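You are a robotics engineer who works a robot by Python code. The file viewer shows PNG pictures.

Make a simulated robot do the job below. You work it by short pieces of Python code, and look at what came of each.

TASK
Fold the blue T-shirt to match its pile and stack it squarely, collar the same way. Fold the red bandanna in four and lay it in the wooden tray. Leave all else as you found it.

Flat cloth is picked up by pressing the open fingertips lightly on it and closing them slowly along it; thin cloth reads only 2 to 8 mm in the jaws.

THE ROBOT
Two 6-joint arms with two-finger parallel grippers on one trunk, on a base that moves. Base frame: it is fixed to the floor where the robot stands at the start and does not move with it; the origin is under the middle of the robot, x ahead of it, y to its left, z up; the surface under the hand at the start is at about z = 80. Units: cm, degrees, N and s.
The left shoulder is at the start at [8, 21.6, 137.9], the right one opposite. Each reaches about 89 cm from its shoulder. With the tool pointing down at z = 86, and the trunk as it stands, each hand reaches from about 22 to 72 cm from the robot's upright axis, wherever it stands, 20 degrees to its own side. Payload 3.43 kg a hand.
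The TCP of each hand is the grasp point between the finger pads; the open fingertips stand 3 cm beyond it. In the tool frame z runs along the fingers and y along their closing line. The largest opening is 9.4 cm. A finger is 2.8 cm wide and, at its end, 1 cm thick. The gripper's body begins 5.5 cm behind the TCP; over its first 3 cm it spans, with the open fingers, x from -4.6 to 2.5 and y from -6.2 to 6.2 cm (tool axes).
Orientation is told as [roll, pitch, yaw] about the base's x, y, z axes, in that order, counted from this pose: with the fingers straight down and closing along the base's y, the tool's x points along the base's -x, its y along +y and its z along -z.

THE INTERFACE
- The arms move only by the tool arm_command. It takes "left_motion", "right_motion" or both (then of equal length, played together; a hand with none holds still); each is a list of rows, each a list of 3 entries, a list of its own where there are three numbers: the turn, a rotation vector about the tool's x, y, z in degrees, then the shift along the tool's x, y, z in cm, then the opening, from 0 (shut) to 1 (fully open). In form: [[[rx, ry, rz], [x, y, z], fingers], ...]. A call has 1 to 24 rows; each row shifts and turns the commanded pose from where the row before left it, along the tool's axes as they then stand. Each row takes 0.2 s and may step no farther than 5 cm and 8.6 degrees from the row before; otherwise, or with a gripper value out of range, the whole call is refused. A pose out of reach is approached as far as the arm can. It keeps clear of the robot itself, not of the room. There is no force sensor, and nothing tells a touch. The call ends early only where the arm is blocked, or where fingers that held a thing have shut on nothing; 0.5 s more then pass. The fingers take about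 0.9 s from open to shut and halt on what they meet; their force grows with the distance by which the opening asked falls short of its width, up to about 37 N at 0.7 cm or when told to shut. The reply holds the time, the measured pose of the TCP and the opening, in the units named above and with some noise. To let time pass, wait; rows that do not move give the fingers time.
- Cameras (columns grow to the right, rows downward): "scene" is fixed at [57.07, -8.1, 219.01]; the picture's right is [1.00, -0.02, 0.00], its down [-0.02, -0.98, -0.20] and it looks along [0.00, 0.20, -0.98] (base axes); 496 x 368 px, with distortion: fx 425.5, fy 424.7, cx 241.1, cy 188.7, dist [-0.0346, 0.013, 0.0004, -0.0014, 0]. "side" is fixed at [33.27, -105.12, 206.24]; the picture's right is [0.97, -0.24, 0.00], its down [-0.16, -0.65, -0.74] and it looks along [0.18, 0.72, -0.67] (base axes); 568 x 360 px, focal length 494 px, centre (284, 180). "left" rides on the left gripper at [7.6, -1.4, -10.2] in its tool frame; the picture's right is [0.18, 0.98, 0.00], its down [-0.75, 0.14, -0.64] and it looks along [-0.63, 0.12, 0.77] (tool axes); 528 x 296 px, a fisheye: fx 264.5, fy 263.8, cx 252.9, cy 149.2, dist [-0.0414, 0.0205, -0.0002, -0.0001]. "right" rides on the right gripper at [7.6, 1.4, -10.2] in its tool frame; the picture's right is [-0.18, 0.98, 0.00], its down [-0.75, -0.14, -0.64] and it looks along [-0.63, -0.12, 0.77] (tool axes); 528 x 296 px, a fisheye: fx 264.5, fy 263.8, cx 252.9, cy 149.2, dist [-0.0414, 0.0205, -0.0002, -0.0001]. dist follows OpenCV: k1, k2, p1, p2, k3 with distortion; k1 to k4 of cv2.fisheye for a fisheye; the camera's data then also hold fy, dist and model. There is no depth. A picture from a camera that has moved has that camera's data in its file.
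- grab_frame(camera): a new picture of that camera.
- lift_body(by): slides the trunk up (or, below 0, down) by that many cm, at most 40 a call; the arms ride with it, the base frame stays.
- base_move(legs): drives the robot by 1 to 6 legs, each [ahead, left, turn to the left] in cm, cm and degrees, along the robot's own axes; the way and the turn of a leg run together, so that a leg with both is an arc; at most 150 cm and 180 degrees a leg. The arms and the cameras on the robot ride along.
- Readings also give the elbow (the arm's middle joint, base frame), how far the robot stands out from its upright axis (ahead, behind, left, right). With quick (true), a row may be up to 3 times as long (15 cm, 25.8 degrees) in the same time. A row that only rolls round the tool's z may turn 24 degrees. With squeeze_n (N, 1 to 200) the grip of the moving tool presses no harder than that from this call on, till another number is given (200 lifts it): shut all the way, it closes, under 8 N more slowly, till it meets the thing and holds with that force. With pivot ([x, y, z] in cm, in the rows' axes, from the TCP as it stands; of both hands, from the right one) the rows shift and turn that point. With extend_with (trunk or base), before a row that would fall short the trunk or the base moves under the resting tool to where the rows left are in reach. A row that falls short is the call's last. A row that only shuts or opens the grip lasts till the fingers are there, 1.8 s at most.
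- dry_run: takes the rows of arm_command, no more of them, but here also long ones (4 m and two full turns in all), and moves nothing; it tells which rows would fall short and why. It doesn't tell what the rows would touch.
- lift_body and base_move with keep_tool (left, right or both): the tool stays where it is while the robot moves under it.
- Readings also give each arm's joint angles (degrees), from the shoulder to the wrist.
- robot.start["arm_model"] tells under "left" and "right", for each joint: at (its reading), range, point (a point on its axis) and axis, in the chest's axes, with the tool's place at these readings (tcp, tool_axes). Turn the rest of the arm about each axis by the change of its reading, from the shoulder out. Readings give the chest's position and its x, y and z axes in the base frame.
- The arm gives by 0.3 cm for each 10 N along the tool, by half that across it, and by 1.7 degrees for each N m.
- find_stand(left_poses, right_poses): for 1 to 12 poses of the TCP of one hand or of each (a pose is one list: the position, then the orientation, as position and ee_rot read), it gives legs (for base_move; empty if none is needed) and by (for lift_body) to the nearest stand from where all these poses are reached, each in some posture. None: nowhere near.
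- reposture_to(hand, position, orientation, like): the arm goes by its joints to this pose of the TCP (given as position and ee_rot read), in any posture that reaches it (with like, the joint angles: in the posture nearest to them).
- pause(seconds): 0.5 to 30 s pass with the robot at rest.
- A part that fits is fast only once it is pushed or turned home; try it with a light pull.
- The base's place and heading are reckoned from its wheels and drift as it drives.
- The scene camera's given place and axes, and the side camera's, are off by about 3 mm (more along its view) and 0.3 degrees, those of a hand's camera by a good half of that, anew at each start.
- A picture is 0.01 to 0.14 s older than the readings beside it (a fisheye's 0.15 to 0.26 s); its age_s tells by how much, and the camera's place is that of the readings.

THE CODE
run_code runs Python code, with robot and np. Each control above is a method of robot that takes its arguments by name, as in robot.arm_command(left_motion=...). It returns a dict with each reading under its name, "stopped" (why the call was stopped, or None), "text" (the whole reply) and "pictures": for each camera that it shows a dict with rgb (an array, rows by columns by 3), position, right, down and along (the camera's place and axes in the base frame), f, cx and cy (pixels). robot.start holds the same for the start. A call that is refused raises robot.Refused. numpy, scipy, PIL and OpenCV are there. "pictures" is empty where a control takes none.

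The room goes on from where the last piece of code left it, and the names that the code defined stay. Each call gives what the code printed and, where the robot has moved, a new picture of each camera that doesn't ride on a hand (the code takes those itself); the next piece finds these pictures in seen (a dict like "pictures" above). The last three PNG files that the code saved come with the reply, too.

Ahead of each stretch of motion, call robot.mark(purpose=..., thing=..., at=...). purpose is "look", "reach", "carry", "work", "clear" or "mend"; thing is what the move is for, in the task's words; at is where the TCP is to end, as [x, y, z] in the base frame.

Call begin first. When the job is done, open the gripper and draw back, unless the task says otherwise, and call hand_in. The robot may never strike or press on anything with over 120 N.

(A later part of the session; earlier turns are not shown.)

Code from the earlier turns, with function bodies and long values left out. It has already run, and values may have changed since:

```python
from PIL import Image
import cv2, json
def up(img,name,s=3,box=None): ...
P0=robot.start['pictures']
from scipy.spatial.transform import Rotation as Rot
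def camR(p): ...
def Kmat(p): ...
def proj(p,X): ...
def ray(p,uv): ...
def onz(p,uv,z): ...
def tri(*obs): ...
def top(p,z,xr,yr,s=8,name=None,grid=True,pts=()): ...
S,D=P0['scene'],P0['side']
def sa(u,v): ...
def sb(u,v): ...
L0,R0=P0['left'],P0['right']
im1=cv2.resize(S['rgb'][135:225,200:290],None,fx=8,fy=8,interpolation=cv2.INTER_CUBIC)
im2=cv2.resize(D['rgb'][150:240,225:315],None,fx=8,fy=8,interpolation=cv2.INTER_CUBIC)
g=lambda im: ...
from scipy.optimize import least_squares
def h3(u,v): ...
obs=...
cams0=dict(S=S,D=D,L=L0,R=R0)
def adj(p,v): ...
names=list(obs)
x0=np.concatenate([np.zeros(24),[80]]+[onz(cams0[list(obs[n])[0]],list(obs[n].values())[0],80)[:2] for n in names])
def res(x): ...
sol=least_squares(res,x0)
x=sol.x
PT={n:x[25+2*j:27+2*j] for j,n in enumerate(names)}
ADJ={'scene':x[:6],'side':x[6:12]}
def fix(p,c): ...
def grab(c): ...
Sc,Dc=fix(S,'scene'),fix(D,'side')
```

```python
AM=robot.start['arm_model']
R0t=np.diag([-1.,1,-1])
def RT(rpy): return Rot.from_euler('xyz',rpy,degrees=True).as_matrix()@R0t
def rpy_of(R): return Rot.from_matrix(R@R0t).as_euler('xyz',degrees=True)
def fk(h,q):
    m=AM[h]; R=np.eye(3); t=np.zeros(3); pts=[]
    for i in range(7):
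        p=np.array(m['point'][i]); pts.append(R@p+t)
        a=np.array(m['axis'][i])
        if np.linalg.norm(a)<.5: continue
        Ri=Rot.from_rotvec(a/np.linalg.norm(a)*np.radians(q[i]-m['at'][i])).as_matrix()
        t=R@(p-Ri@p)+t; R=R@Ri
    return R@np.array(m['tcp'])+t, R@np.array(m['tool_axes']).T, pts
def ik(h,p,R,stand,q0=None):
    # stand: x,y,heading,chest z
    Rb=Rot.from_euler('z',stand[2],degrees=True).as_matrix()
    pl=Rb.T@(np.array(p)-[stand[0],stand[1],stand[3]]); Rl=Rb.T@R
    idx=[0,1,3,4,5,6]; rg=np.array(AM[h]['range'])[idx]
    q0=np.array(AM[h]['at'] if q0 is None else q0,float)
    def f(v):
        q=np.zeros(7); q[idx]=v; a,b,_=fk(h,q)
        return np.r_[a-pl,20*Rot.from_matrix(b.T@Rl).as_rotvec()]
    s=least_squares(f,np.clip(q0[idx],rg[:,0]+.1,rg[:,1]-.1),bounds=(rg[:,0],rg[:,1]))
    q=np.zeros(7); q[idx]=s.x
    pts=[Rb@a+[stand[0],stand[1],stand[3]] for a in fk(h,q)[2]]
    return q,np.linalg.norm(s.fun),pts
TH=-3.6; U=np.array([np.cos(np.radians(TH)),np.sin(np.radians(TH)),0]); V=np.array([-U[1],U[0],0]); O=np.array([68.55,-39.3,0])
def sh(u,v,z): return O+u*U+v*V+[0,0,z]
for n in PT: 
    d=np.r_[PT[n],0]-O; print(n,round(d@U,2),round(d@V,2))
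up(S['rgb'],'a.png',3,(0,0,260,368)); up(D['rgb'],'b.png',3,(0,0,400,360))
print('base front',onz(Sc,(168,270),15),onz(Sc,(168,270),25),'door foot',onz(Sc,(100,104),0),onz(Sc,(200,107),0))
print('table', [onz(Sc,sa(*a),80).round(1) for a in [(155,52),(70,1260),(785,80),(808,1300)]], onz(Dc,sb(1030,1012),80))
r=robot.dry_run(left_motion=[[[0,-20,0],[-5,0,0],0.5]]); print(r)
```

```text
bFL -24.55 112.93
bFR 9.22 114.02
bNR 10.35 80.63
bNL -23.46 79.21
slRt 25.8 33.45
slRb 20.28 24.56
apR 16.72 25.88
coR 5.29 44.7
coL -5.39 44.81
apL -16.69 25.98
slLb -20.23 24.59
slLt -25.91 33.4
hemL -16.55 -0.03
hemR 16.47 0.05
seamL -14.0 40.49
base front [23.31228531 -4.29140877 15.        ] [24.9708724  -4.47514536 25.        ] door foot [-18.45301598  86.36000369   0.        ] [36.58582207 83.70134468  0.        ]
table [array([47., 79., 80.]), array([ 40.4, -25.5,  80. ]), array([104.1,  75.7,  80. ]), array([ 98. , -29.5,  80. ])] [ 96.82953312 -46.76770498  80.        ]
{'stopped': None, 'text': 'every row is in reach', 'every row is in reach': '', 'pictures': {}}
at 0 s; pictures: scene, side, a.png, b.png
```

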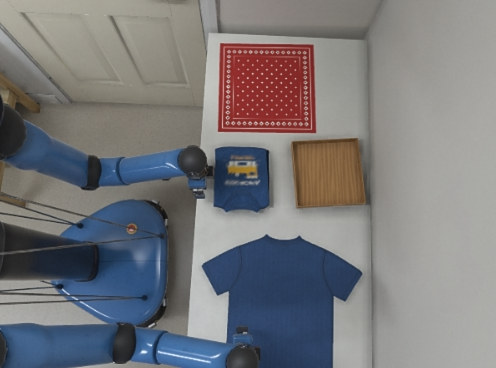

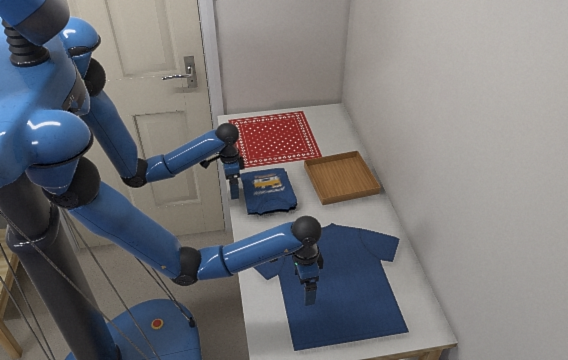

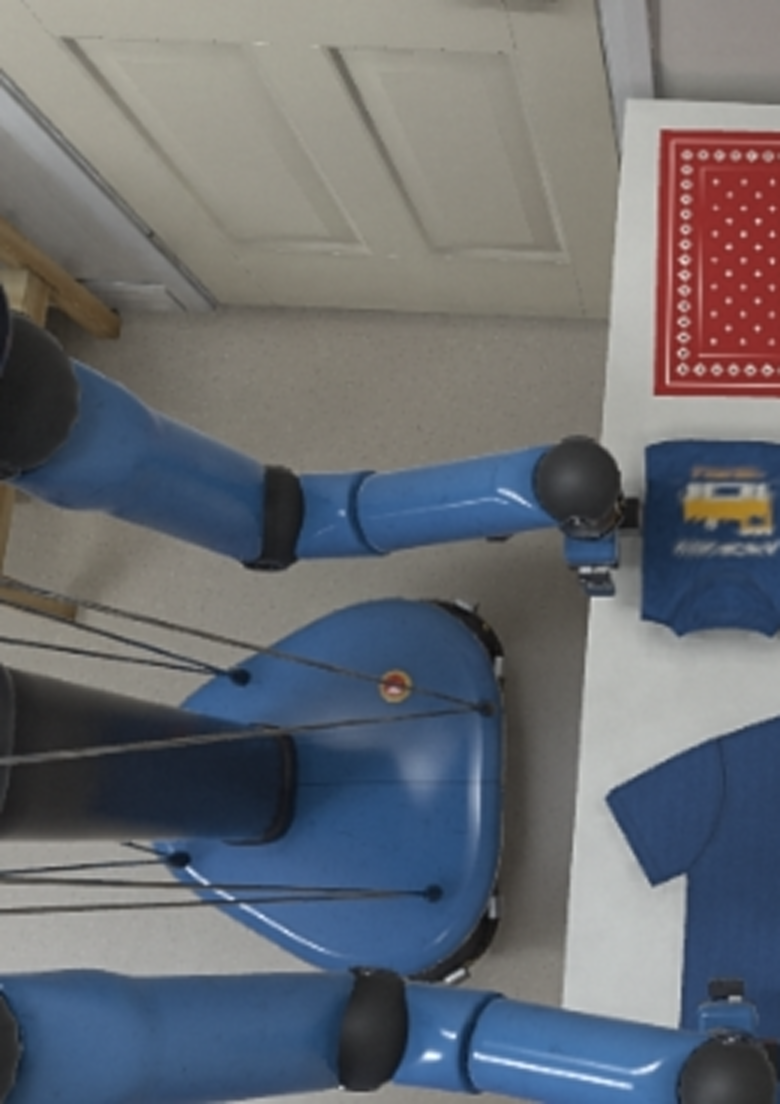

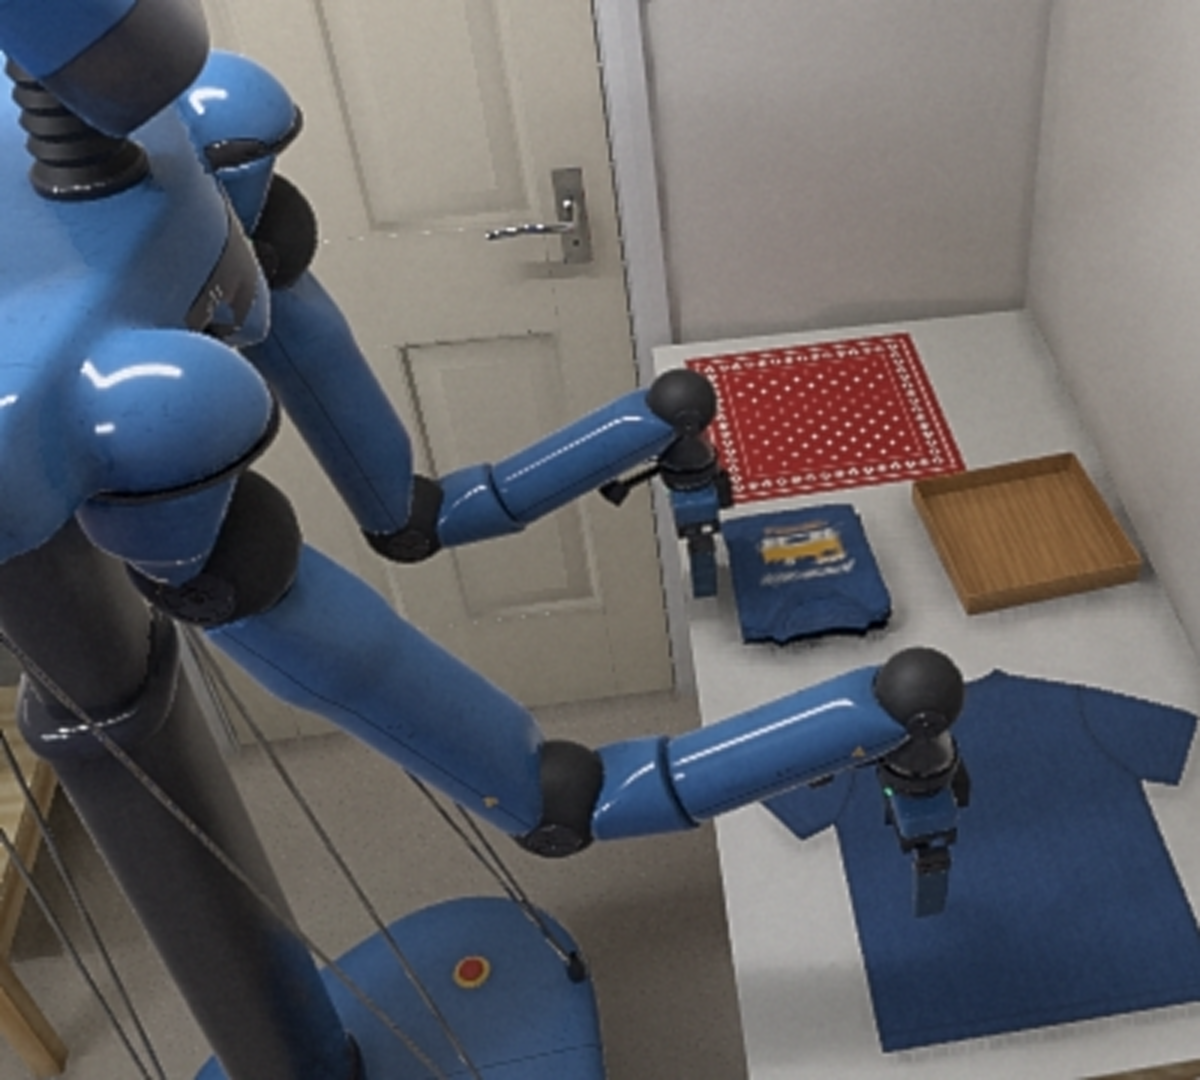

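```python
def toolview(p,pos,rpy,yplane,s=60):
    R=RT(rpy); xs=np.arange(-4,4,1/s); zs=np.arange(-5,5,1/s); X,Z=np.meshgrid(xs,zs)
    W=np.stack([X,np.full_like(X,yplane),Z],-1)@R.T+pos
    uv=proj(p,W).astype(np.float32); im=cv2.remap(p['rgb'],uv[...,0],uv[...,1],cv2.INTER_CUBIC); im=g(im)
    for k in range(-4,5): cv2.line(im,((k+4)*s,0),((k+4)*s,10*s),(255,255,0) if k==0 else (120,120,0),1)
    for k in range(-5,5): cv2.line(im,(0,(k+5)*s),(8*s,(k+5)*s),(255,255,0) if k==0 else (120,120,0),1)
    return im
st=robot.start
Image.fromarray(np.hstack([toolview(L0,np.array(st['left_position']),[0,0,0],y) for y in(-4.7,4.7)]+[toolview(R0,np.array(st['right_position']),[0,0,0],y) for y in(-4.7,)])).save('a.png')
def hold(H,yaw,tilt,cx=1.4):
    R=RT([0,-tilt,yaw]); return np.array(H)-R@np.array([cx,0,3.0]),R
for stand in [(17,-15,-3.6,130),(18,-16,-3.6,132)]:
  print(stand)
  for n,h,H,yaw,tl in [('farS0','left',sh(22.4,31.2,80),TH-32,25),('farS1','left',sh(9,31.2,91),TH,30),('farS2','left',sh(-4,31.2,82),TH+32,40),
     ('farH0','right',sh(15,3.6,80),TH,15),('farH2','right',sh(3.5,3.6,82),TH,40),
     ('nearS0','left',sh(-23,31,80),TH+32,25),('nearS1','left',sh(-9,31,91),TH,20),('nearS2','left',sh(4,31,82),TH-32,-10),('nearH0','right',sh(-16,3.6,80),TH,20),('nearH2','right',sh(-3.5,3.6,82),TH,-15),
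     ('half L','left',sh(7,41,80),90,0),('half R','right',sh(-7,41,80),90,0)]:
    p,R=hold(H,yaw,tl); q,e,pts=ik(h,p,R,stand); print(n,p.round(1),q.round(0),round(e,2),pts[3].round(0))
```

```text
(17, -15, -3.6, 130)
farS0 [92.9 -9.6 83.3] [ -6.  47.   0.  38.  12. -63. -29.] 0.0 [ 55.   1. 108.]
farS1 [79.2 -8.7 94.3] [-15.  21.   0. 103.  -7. -94.  12.] 0.0 [42.  1. 98.]
farS2 [65.8 -8.3 85.2] [-33.  -0.   0. 110. -36. -90.  59.] 0.0 [29.  4. 94.]
farH0 [ 84.3 -36.7  83.3] [ -4.  34.   0.  64.  -1. -83.   4.] 0.0 [ 47. -37. 102.]
farH2 [ 71.4 -35.9  85.2] [ -7.  -0.   0. 110.  -5. -70.   7.] 0.0 [ 27. -37.  94.]
nearS0 [47.5 -6.9 83.3] [ -48.  -21.    0.  130.  -25. -103.   73.] 0.0 [20. 13. 95.]
nearS1 [61.8 -7.8 94.3] [ -22.    4.    0.  130.   -8. -115.   17.] 0.06 [32.  3. 94.]
nearS2 [76.  -9.7 84.7] [ -15.   35.    0.   67.   -3. -111.  -18.] 0.0 [ 49.  -2. 102.]
nearH0 [ 53.1 -34.7  83.3] [-11. -19.   0. 130.  -4. -91.  10.] 0.0 [ 15. -38.  95.]
nearH2 [ 67.4 -35.6  84.5] [  -5.   21.    0.   85.    2. -115.    5.] 3.07 [ 40. -37.  98.]
half L [78.1  2.6 83. ] [  -0.   28.    0.   76.   -0. -104.   94.] 0.0 [ 46.   5. 100.]
half R [64.1  3.5 83. ] [-49.  38.   0.  58.   0. -96. -45.] 0.0 [ 42. -19. 104.]
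(18, -16, -3.6, 132)
farS0 [92.9 -9.6 83.3] [ -6.  45.   0.  40.  12. -62. -30.] 0.0 [ 55.   0. 109.]
farS1 [79.2 -8.7 94.3] [-14.  18.   0. 104.  -7. -92.  12.] 0.0 [41.  1. 99.]
farS2 [65.8 -8.3 85.2] [-33.  -3.   0. 109. -36. -87.  60.] 0.0 [29.  4. 96.]
farH0 [ 84.3 -36.7  83.3] [ -5.  32.   0.  64.  -1. -81.   5.] 0.0 [ 47. -37. 103.]
farH2 [ 71.4 -35.9  85.2] [ -9.  -2.   0. 108.  -6. -67.   9.] 0.0 [ 27. -38.  96.]
nearS0 [47.5 -6.9 83.3] [-48. -24.   0. 129. -25. -99.  75.] 0.0 [20. 14. 97.]
nearS1 [61.8 -7.8 94.3] [ -21.   -0.    0.  131.   -7. -111.   17.] 0.0 [31.  4. 96.]
nearS2 [76.  -9.7 84.7] [ -14.   32.    0.   68.   -3. -109.  -18.] 0.0 [ 49.  -2. 103.]
nearH0 [ 53.1 -34.7  83.3] [-13. -21.   0. 128.  -5. -87.  13.] 0.0 [ 15. -40.  97.]
nearH2 [ 67.4 -35.6  84.5] [  -6.   20.    0.   84.    2. -115.    7.] 2.05 [ 40. -37.  99.]
half L [78.1  2.6 83. ] [   1.   26.    0.   76.   -0. -101.   93.] 0.0 [ 46.   4. 101.]
half R [64.1  3.5 83. ] [-50.  38.   0.  54.   0. -92. -44.] 0.0 [ 42. -20. 106.]
at 0 s; pictures: a.png
```

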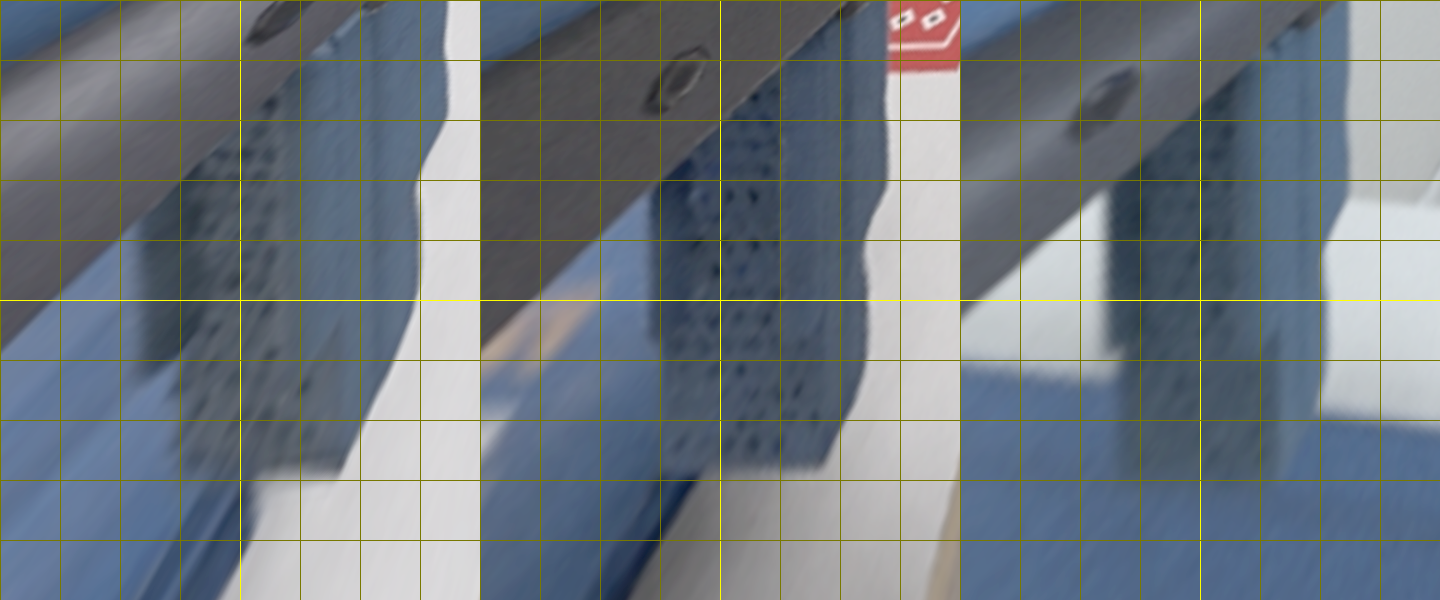

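```python
from scipy.spatial.transform import Slerp
from scipy.interpolate import CubicSpline, PchipInterpolator
CMD={}; LAST={}
def sync(r,hands=('left','right')):
    for h in hands: CMD[h]=(np.array(r[h+'_position'],float),RT(r[h+'_ee_rot']),CMD[h][2] if h in CMD else 9.4)
def show(r):
    LAST.update(r)
    print('t',r['t'],'stopped',r['stopped'],'base',r['robot x, y, heading'],'chest z',r['chest position'][2])
    for h in('left','right'):
        print(' ',h,r[h+'_position'],r[h+'_ee_rot'],'open',r[h+'_opening'],'err',(np.array(r[h+'_position'])-CMD[h][0]).round(2),'q',r[h+'_joint angles'])
def rows(h,poses):
    p,R,_=CMD[h]; out=[]
    for p2,R2,o in poses:
        out.append([Rot.from_matrix(R.T@R2).as_rotvec(degrees=True).round(4).tolist(),(R.T@(p2-p)).round(4).tolist(),float(np.clip(o/9.4,0,1))]); p,R=p2,R2
    return out
def go(L=None,R=None,dry=False,**kw):
    a={}
    if L: a['left_motion']=rows('left',L)
    if R: a['right_motion']=rows('right',R)
    if dry:
        print({k:(len(v),round(max(np.linalg.norm(x[0]) for x in v),1),round(max(np.linalg.norm(x[1]) for x in v),1)) for k,v in a.items()},robot.dry_run(**a)['text']); return
    r=robot.arm_command(**a,**kw)
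    if L: CMD['left']=L[-1]
    if R: CMD['right']=R[-1]
    show(r)
    if r['stopped']: print(r['text']); sync(r)
    return r
def path(keys,n,ts=None,ease=True):
    # keys: list of (p,R,open); n rows; smooth path through keys
    P=np.array([k[0] for k in keys])
    if ts is None:
        d=[max(np.linalg.norm(keys[i+1][0]-keys[i][0]),Rot.from_matrix(keys[i][1].T@keys[i+1][1]).magnitude()*180/np.pi*.5,.3) for i in range(len(keys)-1)]
        ts=np.r_[0,np.cumsum(d)]/sum(d)
    s=np.arange(1,n+1)/n
    if ease: s=0.5*s+0.5*(0.5-0.5*np.cos(np.pi*s))
    s=np.clip(s,0,ts[-1])
    Pi=PchipInterpolator(ts,P)(s); Ri=Slerp(ts,Rot.from_matrix([k[1] for k in keys]))(s).as_matrix(); Oi=np.interp(s,ts,[k[2] for k in keys])
    return [(Pi[i],Ri[i],Oi[i]) for i in range(n)]
def HP(H,yaw,tilt,o,cx=1.4): 
    p,R=hold(H,yaw,tilt,cx); return (p,R,o)
def handpics(name='c.png',s=2,gam=True):
    ps={c:grab(c) for c in('left','right')}
    im=np.vstack([cv2.resize(ps[c]['rgb'],None,fx=s,fy=s,interpolation=cv2.INTER_CUBIC) for c in ps])
    Image.fromarray(g(im) if gam else im).save(name); return ps
sync(robot.start)
robot.mark(purpose='reach',thing='blue T-shirt',at=[93.0,-9.6,83.3])
r=robot.base_move(legs=[[17,-16,0]]) if False else None
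# a leg with a turn is an arc: rotate the shift back by half the turn
a=np.radians(-3.5/2); d=np.array([17,-16.]); leg=[d[0]*np.cos(a)+d[1]*np.sin(a),-d[0]*np.sin(a)+d[1]*np.cos(a),-3.5]
r=robot.base_move(legs=[leg]); sync(r); show(r); print(r['text'])
ps=handpics()
```

```text
t 2.7 stopped None base [17.14, -15.64, -3.4] chest z 137.92
  left [63.47, 4.05, 91.15] [0.0, 0.1, -3.1] open 9.39 err [0. 0. 0.] q [0.8, 4.8, 0.0, 109.3, 0.0, -114.1, -0.8]
  right [73.11, -46.13, 95.54] [0.0, 0.0, -3.1] open 9.39 err [0. 0. 0.] q [6.8, 26.0, 0.0, 87.2, 0.0, -113.2, -6.8]
t: 2.7
left_position: [63.47, 4.05, 91.15]
left_ee_rot: [0.0, 0.1, -3.1]
left_opening: 9.39
left_joint angles: [0.8, 4.8, 0.0, 109.3, 0.0, -114.1, -0.8]
left_elbow: [32.9, 5.3, 102.1]
right_position: [73.11, -46.13, 95.54]
right_ee_rot: [0.0, 0.0, -3.1]
right_opening: 9.39
right_joint angles: [6.8, 26.0, 0.0, 87.2, 0.0, -113.2, -6.8]
right_elbow: [42.8, -40.8, 107.0]
trunk travel left (down, up): [-71.1, 12.9]
robot x, y, heading: [17.14, -15.64, -3.4]
stands out: [62.0, 39.0, 37.0, 37.0]
chest position: [17.17, -15.64, 137.92]
chest axes: [[0.9986, -0.0533, -0.0009], [0.0533, 0.9986, 0.0006], [0.0009, -0.0006, 1.0]]
at 3 s; pictures: scene, side, c.png
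```

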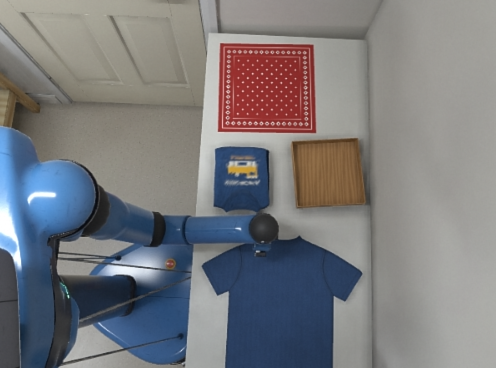

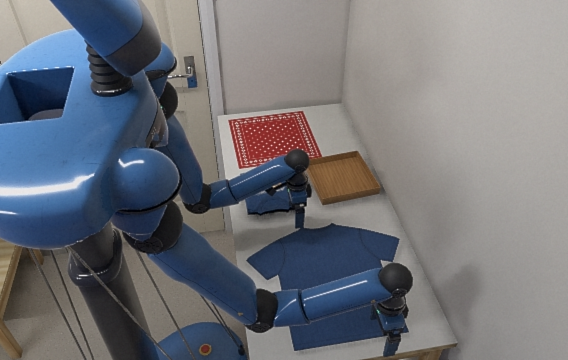

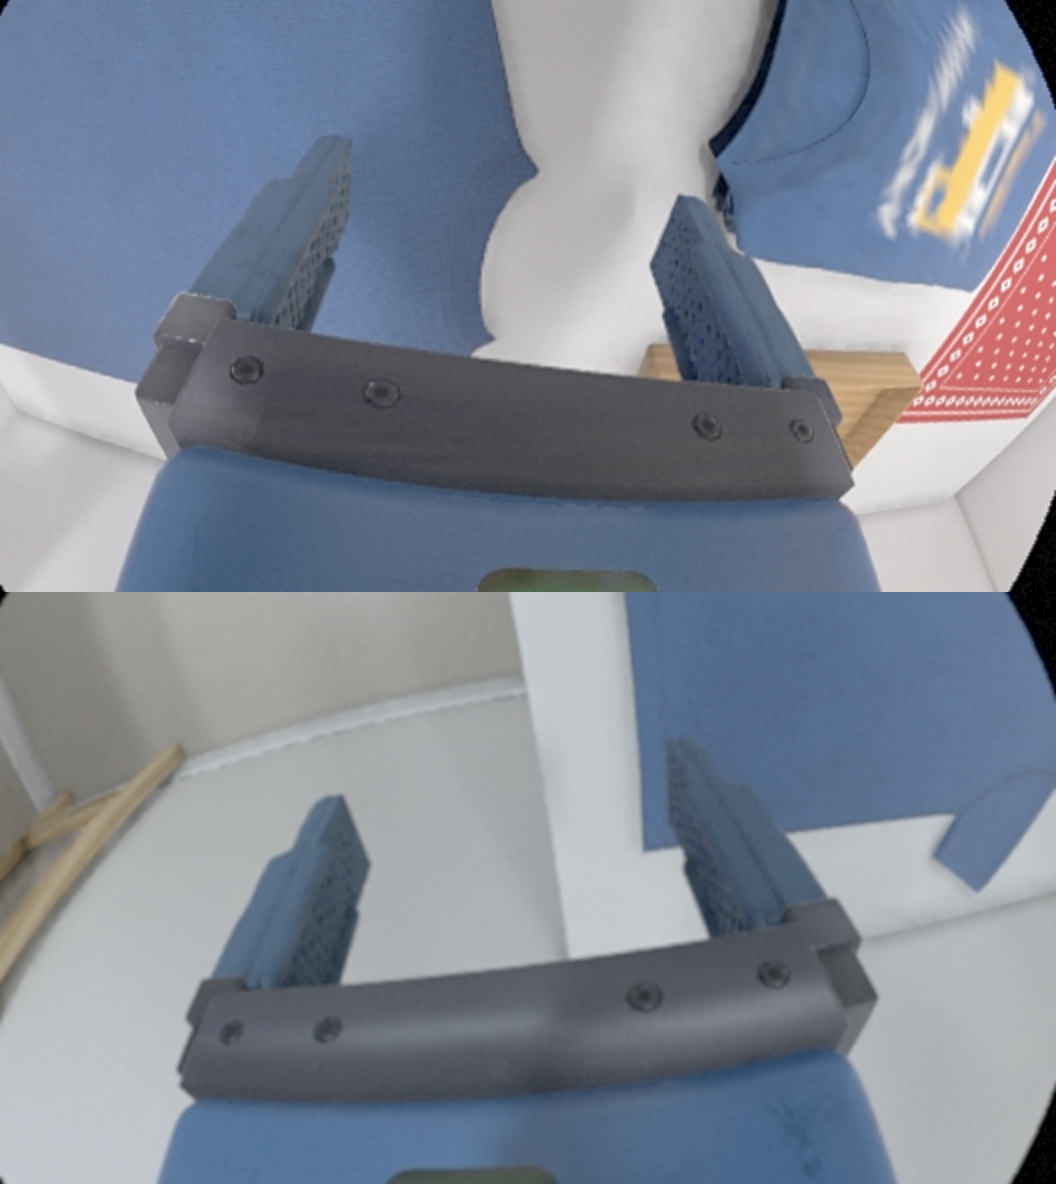

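```python
def h2(u,v): return ((u+.5)/2-.5,((v%592)+.5)/2-.5)
Lp,Rp=ps['left'],ps['right']
for n,p,uv in [('coL',Lp,h2(540,172)),('coR',Lp,h2(496,338)),('hemR',Rp,h2(644,852)),('apR',Rp,h2(953,815)),('slRb',Rp,h2(933,856)),('slRt',Rp,h2(977,892))]:
    print(n,onz(p,uv,80.1).round(2),PT[n].round(2))
for h,p,cs in [('left',Lp,[((351,138),(1.4,-4.7,3)),((680,195),(1.4,4.7,3)),((650,262),(-1.4,4.7,3))]),('right',Rp,[((342,796),(1.4,-4.7,3)),((370,864),(-1.4,-4.7,3)),((667,740),(1.4,4.7,3))])]:
    for uv,t in cs:
        print(h,np.round(h2(*uv),1),proj(p,CMD[h][0]+CMD[h][1]@np.array(t)).round(1))
top(Lp,80.1,(50,90),(-15,40),14,'a.png',pts=[PT[k] for k in PT]); top(Rp,80.1,(60,100),(-50,0),14,'b.png',pts=[PT[k] for k in PT])
```

```text
coL [65.92  5.85 80.1 ] [65.99  5.76]
coR [76.4   5.14 80.1 ] [76.64  4.98]
hemR [ 85.44 -40.45  80.1 ] [ 84.99 -40.29]
apR [ 87.17 -14.77  80.1 ] [ 86.86 -14.52]
slRb [ 90.94 -15.83  80.1 ] [ 90.33 -16.06]
slRt [96.8  -7.55 80.1 ] [96.4  -7.53]
left [175.2  68.8] [175.4  72.4]
left [339.8  97.2] [336.   99.5]
left [324.8 130.8] [321.1 136.1]
right [170.8 101.8] [170.2  99.4]
right [184.8 135.8] [185.1 136.2]
right [333.2  73.8] [331.7  72.4]
at 3 s; pictures: a.png, b.png
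```

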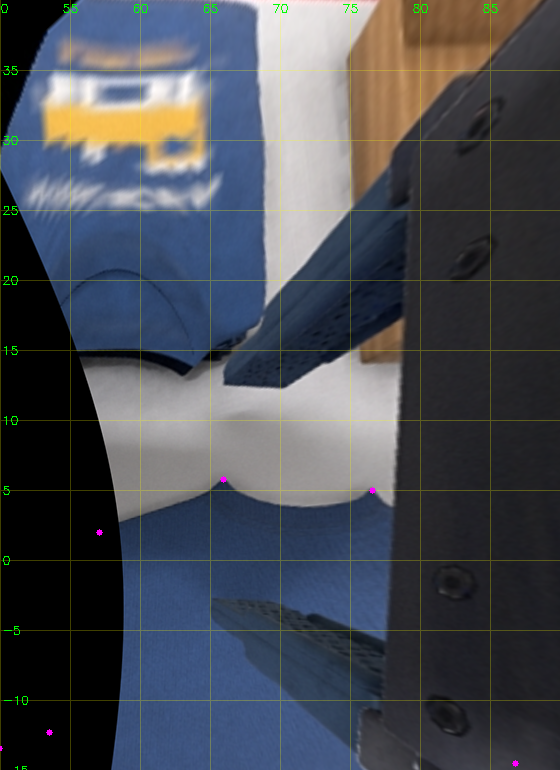

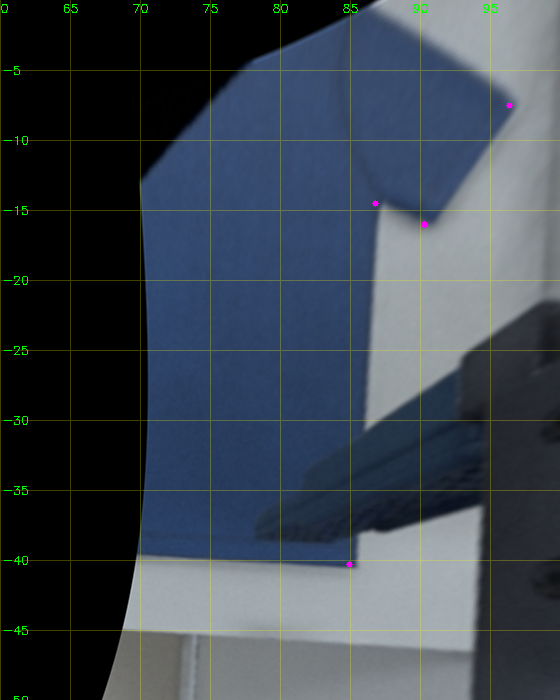

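```python
ZT=79.85
gS=(22.3,31.2); gH=(14.9,3.7)
robot.mark(purpose='reach',thing='blue T-shirt: far cuff and far hem corner',at=hold(sh(*gS,80),TH-32,23)[0].round(1).tolist())
L=path([CMD['left'],HP(sh(*gS,ZT+10),TH-32,23,5)],11); R=path([CMD['right'],HP(sh(*gH,ZT+10),TH,13,5)],11)
go(L,R,dry=True)
for h,k in(('left',L[-1]),('right',R[-1])): print(ik(h,k[0],k[1],(17.14,-15.64,-3.1,137.9))[:2])
```

```text
{'left_motion': (11, np.float64(4.6), np.float64(3.8)), 'right_motion': (11, np.float64(1.5), np.float64(1.7))} every row is in reach
(array([ -6.74978496,  47.66698322,   0.        ,  41.37743954,
        10.51621924, -68.47238246, -27.83672636]), np.float64(3.003177784622679e-14))
(array([ -4.44363897,  35.2773376 ,   0.        ,  65.98235341,
        -1.10892335, -88.3177379 ,   4.84569962]), np.float64(1.4588489105896444e-10))
at 3 s; pictures: scene, side
```

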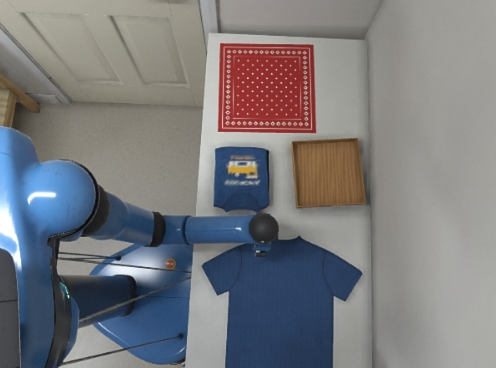

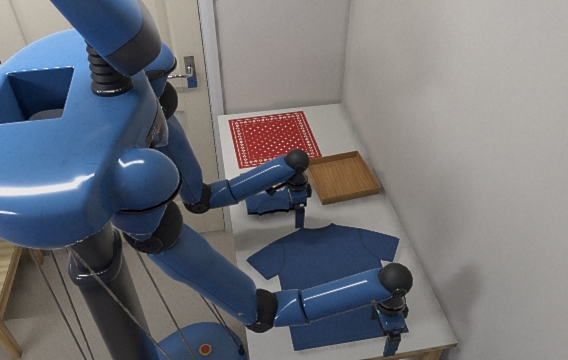

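```python
r=go(L,R)
r=robot.lift_body(by=-7.5); sync(r); show(r)
ps=handpics()
top(ps['left'],80.1,(82,102),(-20,0),30,'a.png',pts=[PT[k] for k in PT]+[sh(*gS,0)]); top(ps['right'],80.1,(74,94),(-46,-26),30,'b.png',pts=[PT[k] for k in PT]+[sh(*gH,0)])
```

```text
t 5.9 stopped None base [17.13, -15.63, -3.4] chest z 137.92
  left [92.78, -9.57, 93.25] [0.2, -23.3, -35.6] open 4.9 err [-0.08  0.06  0.09] q [-6.9, 47.1, 0.0, 42.7, 10.4, -68.7, -27.6]
  right [84.29, -36.51, 93.09] [0.2, -13.2, -3.4] open 4.9 err [-0.05  0.08  0.  ] q [-4.3, 35.0, 0.0, 66.5, -0.9, -88.3, 4.5]
t 7.4 stopped None base [17.13, -15.63, -3.4] chest z 130.43
  left [92.77, -9.55, 85.77] [0.1, -23.1, -35.5] open 4.9 err [0. 0. 0.] q [-6.8, 47.3, 0.0, 42.2, 10.4, -68.8, -27.6]
  right [84.28, -36.49, 85.74] [0.2, -13.2, -3.4] open 4.9 err [0. 0. 0.] q [-4.3, 35.1, 0.0, 66.6, -0.9, -88.5, 4.5]
at 7 s; pictures: scene, side, c.png, a.png, b.png
```

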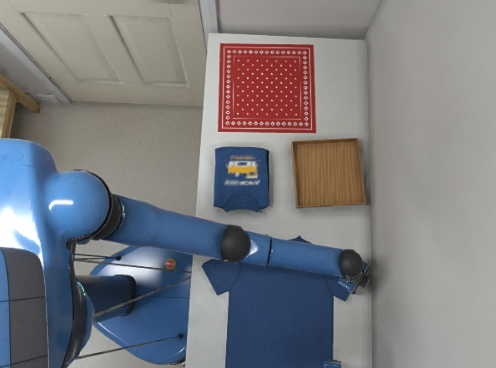

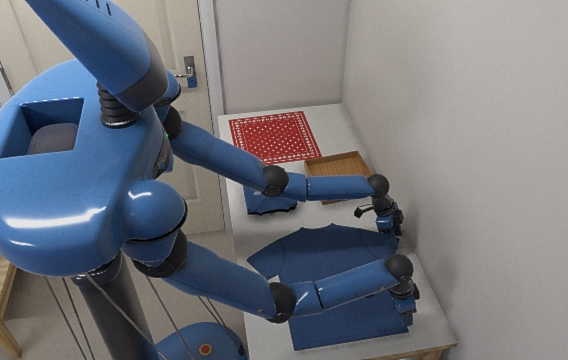

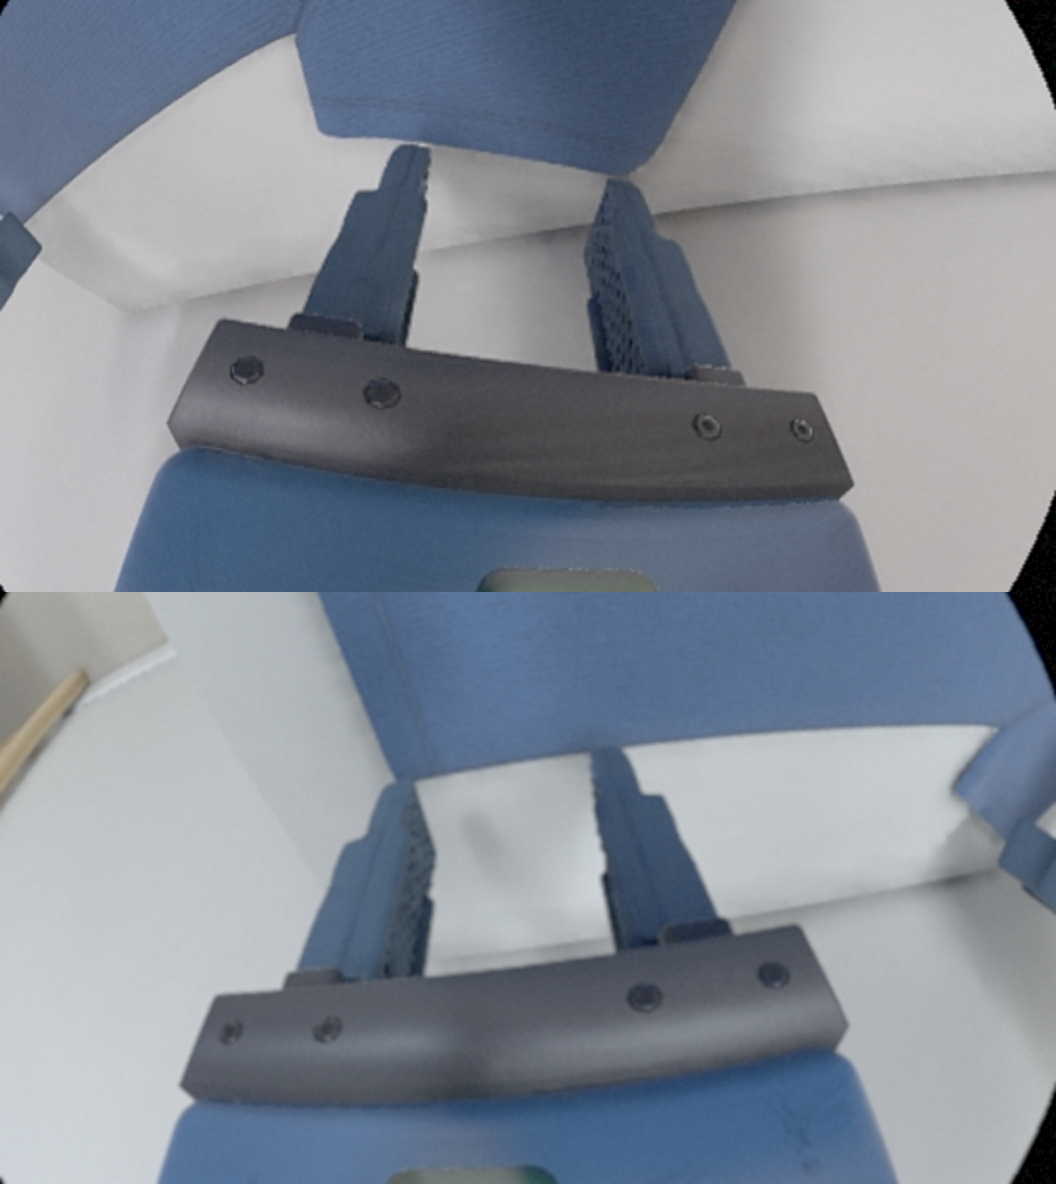

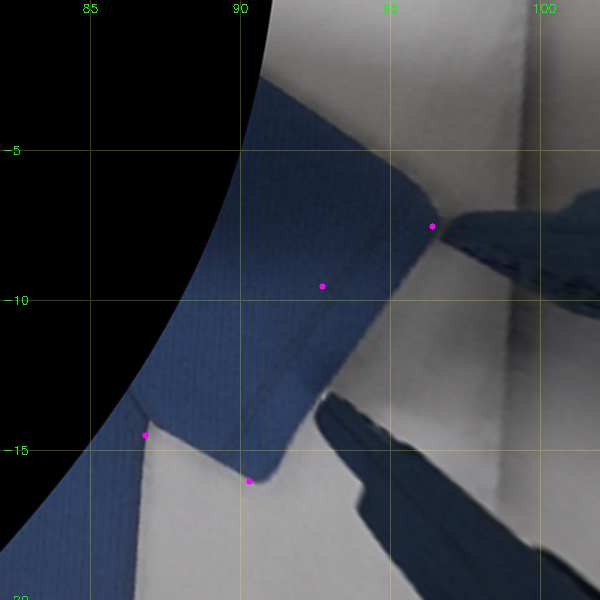

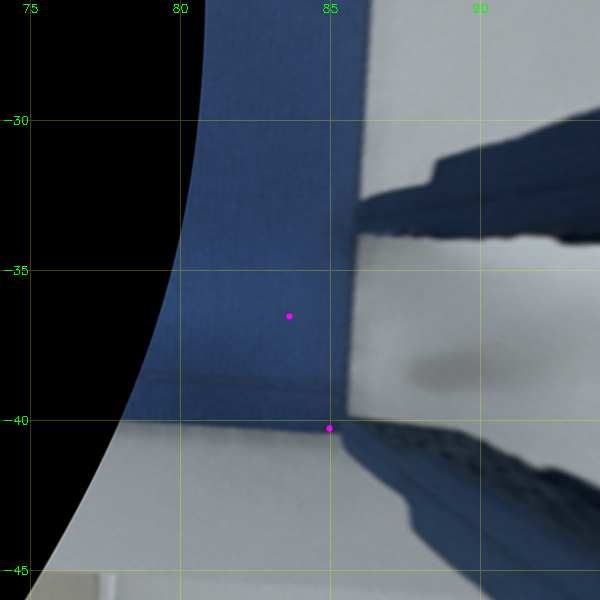

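```python
L1,R1=Lp,Rp; L2,R2=ps['left'],ps['right']
print('slRb',tri((L2,h2(322,135)),(R2,h2(953,790))))
print('apR',tri((L2,h2(296,35)),(R2,h2(998,728))),tri((L2,h2(296,35)),(R1,h2(953,815))))
print('slRb',tri((L2,h2(322,135)),(R1,h2(933,856))))
print('hemR',tri((R2,h2(397,783)),(R1,h2(644,852))))
up(g(L2['rgb']),'a.png',5,(120,0,400,140)); up(g(R2['rgb']),'b.png',4,(150,0,528,170))
```

```text
slRb (array([ 90.74, -15.98,  80.31]), [array([0.1, 0.9]), array([ 0. , -0.7])])
apR (array([ 87.19, -14.12,  80.04]), [array([0.4, 1.7]), array([ 0.2, -1.2])]) (array([ 87.32, -14.38,  79.73]), [array([0.5, 2.1]), array([ 0.1, -0.9])])
slRb (array([ 90.75, -16.01,  80.25]), [array([0.1, 0.5]), array([ 0. , -0.2])])
hemR (array([ 85.47, -40.44,  80.07]), [array([-0.,  0.]), array([ 0., -0.])])
at 7 s; pictures: a.png, b.png
```

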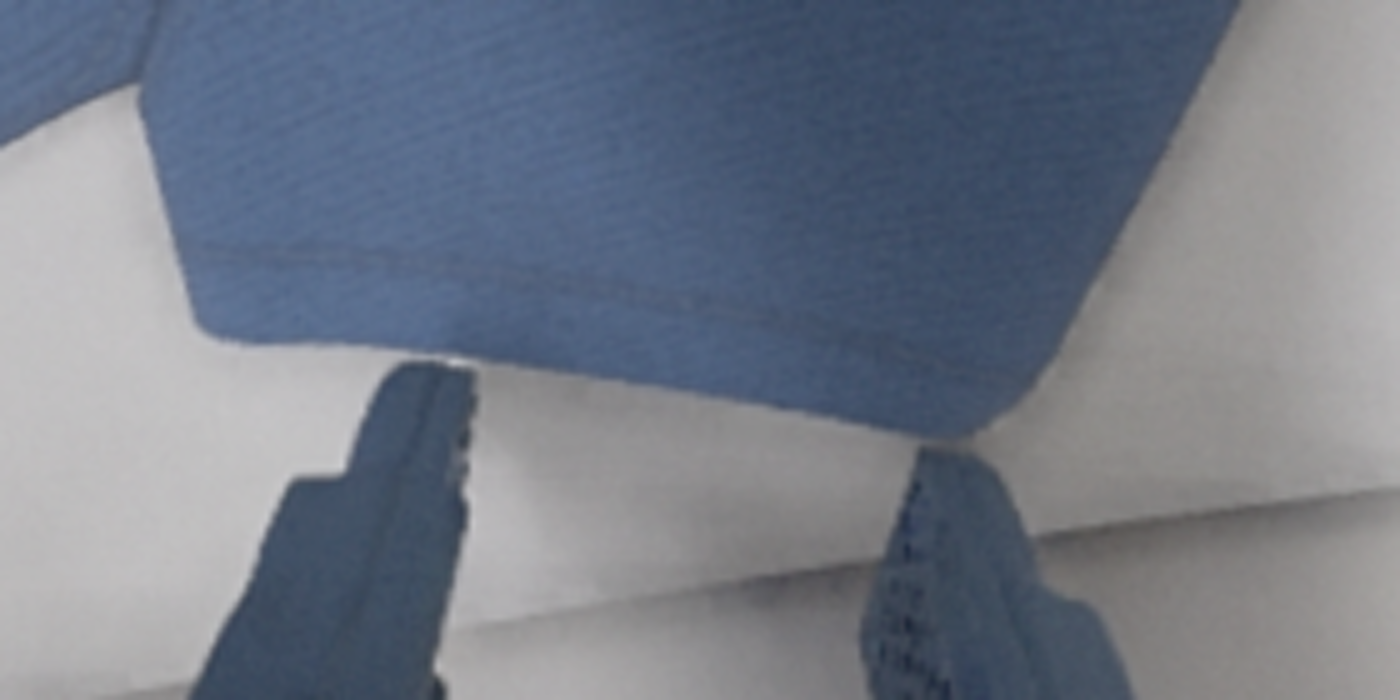

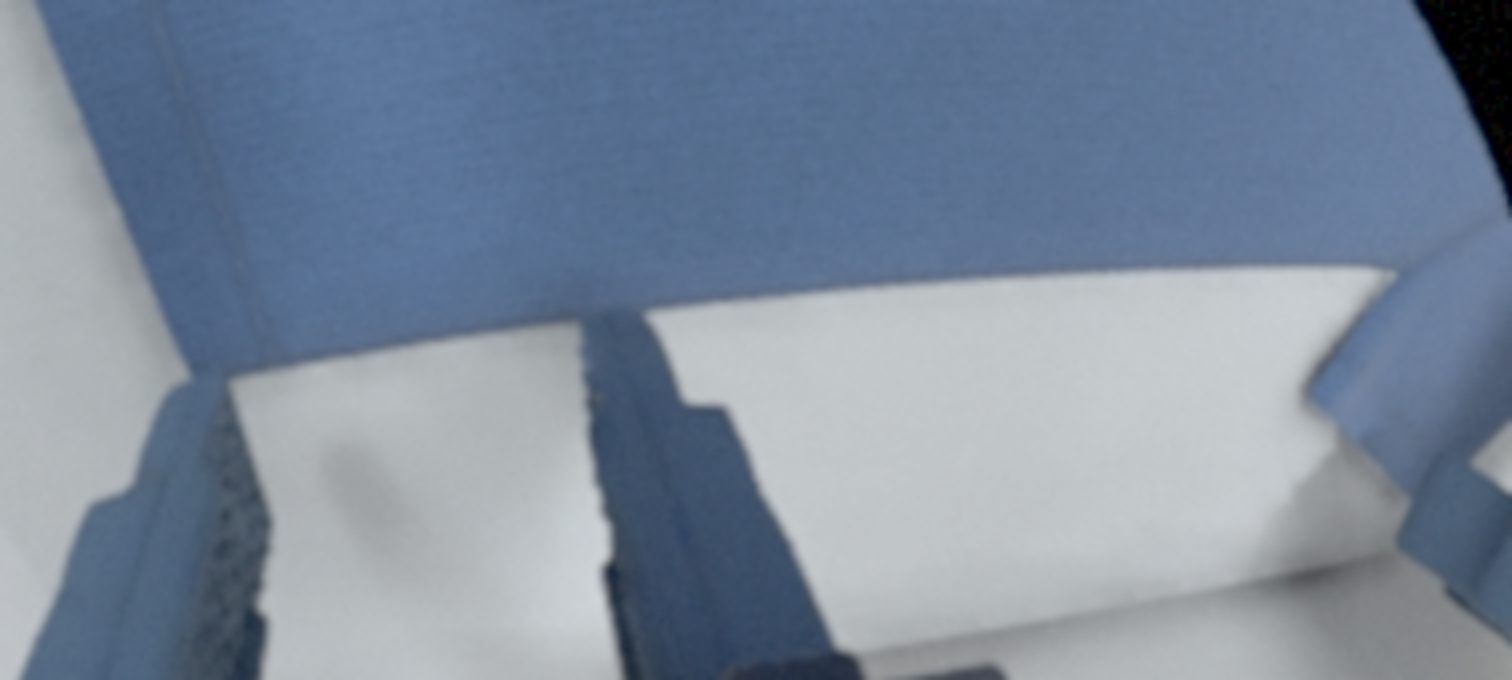

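```python
O=np.array([68.9,-39.35,0])
L=path([CMD['left'],HP(sh(*gS,79.85),TH-32,23,5)],5); R=path([CMD['right'],HP(sh(*gH,79.85),TH,13,5)],5)
r=go(L,R)
ps=handpics()
```

```text
t 8.7 stopped None base [17.13, -15.63, -3.3] chest z 130.45
  left [93.17, -9.66, 83.52] [0.2, -23.4, -35.6] open 4.9 err [-0.04  0.02  0.36] q [-6.9, 50.8, 0.0, 31.0, 11.1, -61.0, -29.2]
  right [84.72, -36.63, 83.45] [-0.4, -13.0, -3.8] open 4.9 err [0.03 0.01 0.36] q [-4.4, 36.2, 0.0, 60.5, -1.5, -83.7, 5.1]
at 9 s; pictures: scene, side, c.png
```

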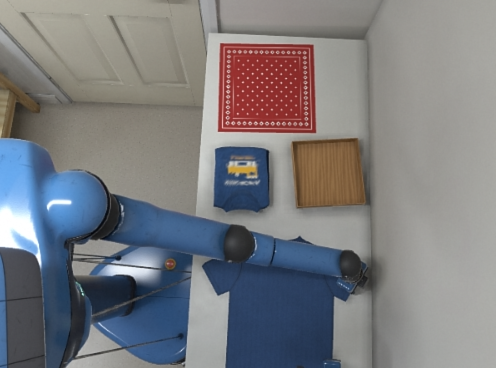

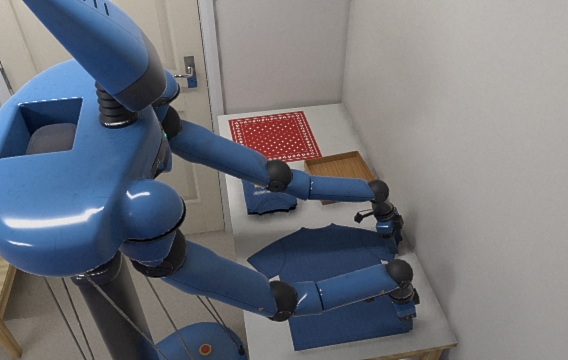

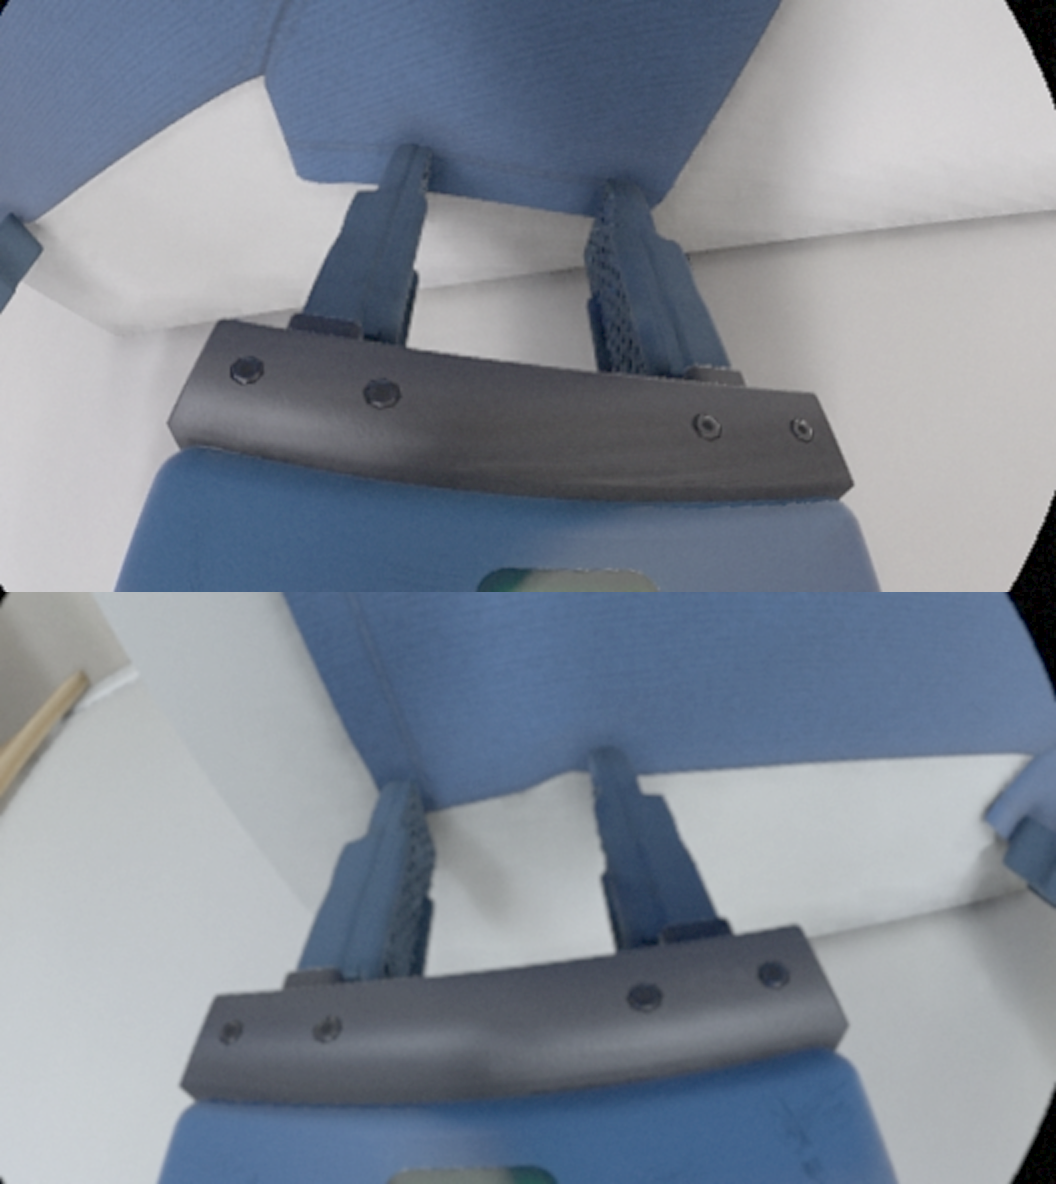

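```python
L=path([CMD['left'],HP(sh(*gS,80.0),TH-32,23,4.5),HP(sh(*gS,80.0),TH-32,23,0)],11,ts=[0,.1,1],ease=False)
R=path([CMD['right'],HP(sh(gH[0],gH[1]+.1,80.0),TH,13,4.5),HP(sh(gH[0],gH[1]+1.2,80.0),TH,13,0)],11,ts=[0,.1,1],ease=False)
r=go(L+[L[-1]],R+[R[-1]])
ps=handpics()
```

```text
t 11.9 stopped None base [17.13, -15.64, -3.4] chest z 130.43
  left [93.22, -9.71, 83.54] [-0.1, -23.2, -35.6] open 0.43 err [ 0.01 -0.03  0.23] q [-6.8, 51.2, 0.0, 30.5, 11.4, -61.1, -29.5]
  right [84.81, -35.57, 83.48] [-0.2, -13.0, -3.9] open 0.43 err [ 0.04 -0.13  0.24] q [-5.4, 36.3, 0.0, 60.3, -1.7, -83.7, 6.3]
at 12 s; pictures: scene, side, c.png
```

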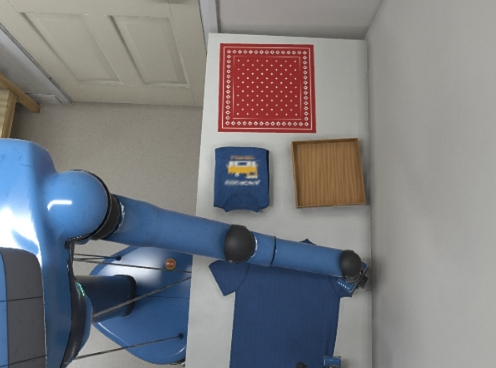

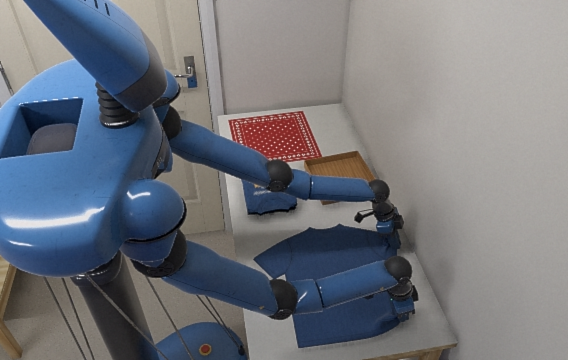

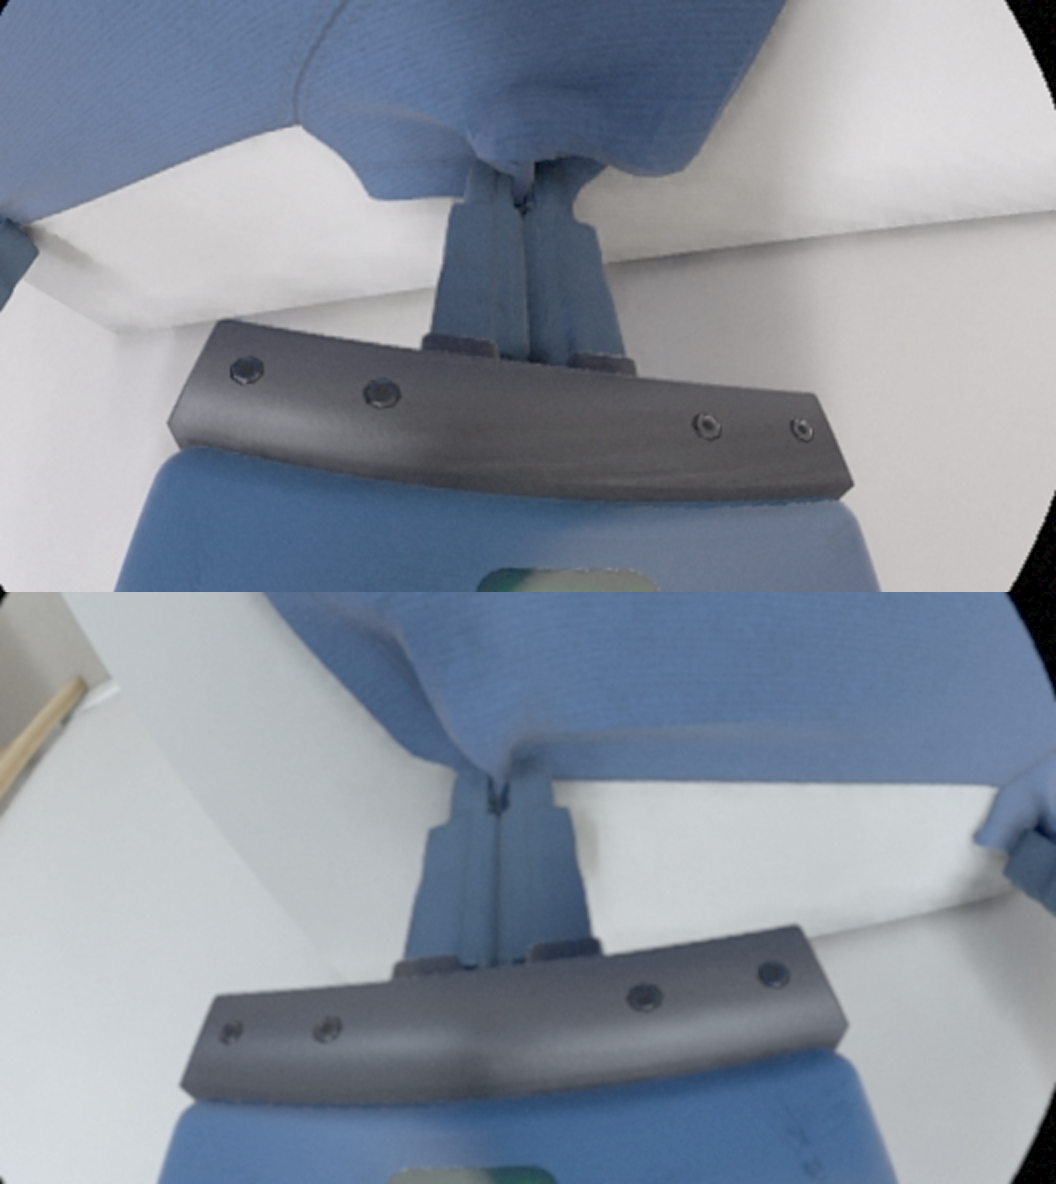

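```python
def fixedtops(z=80.2,xr=(38,102),yr=(-48,12),s=11,name='a.png',pts=(),gam=True):
    a=top(grab('scene'),z,xr,yr,s,pts=pts); b=top(grab('side'),z,xr,yr,s,pts=pts)
    im=np.hstack([a,b]); Image.fromarray(g(im) if gam else im).save(name)
fixedtops(pts=[PT[k] for k in PT])
top(ps['left'],80.2,(70,102),(-42,6),20,'b.png',pts=[PT[k] for k in PT])
```

```text
at 12 s; pictures: a.png, b.png
```

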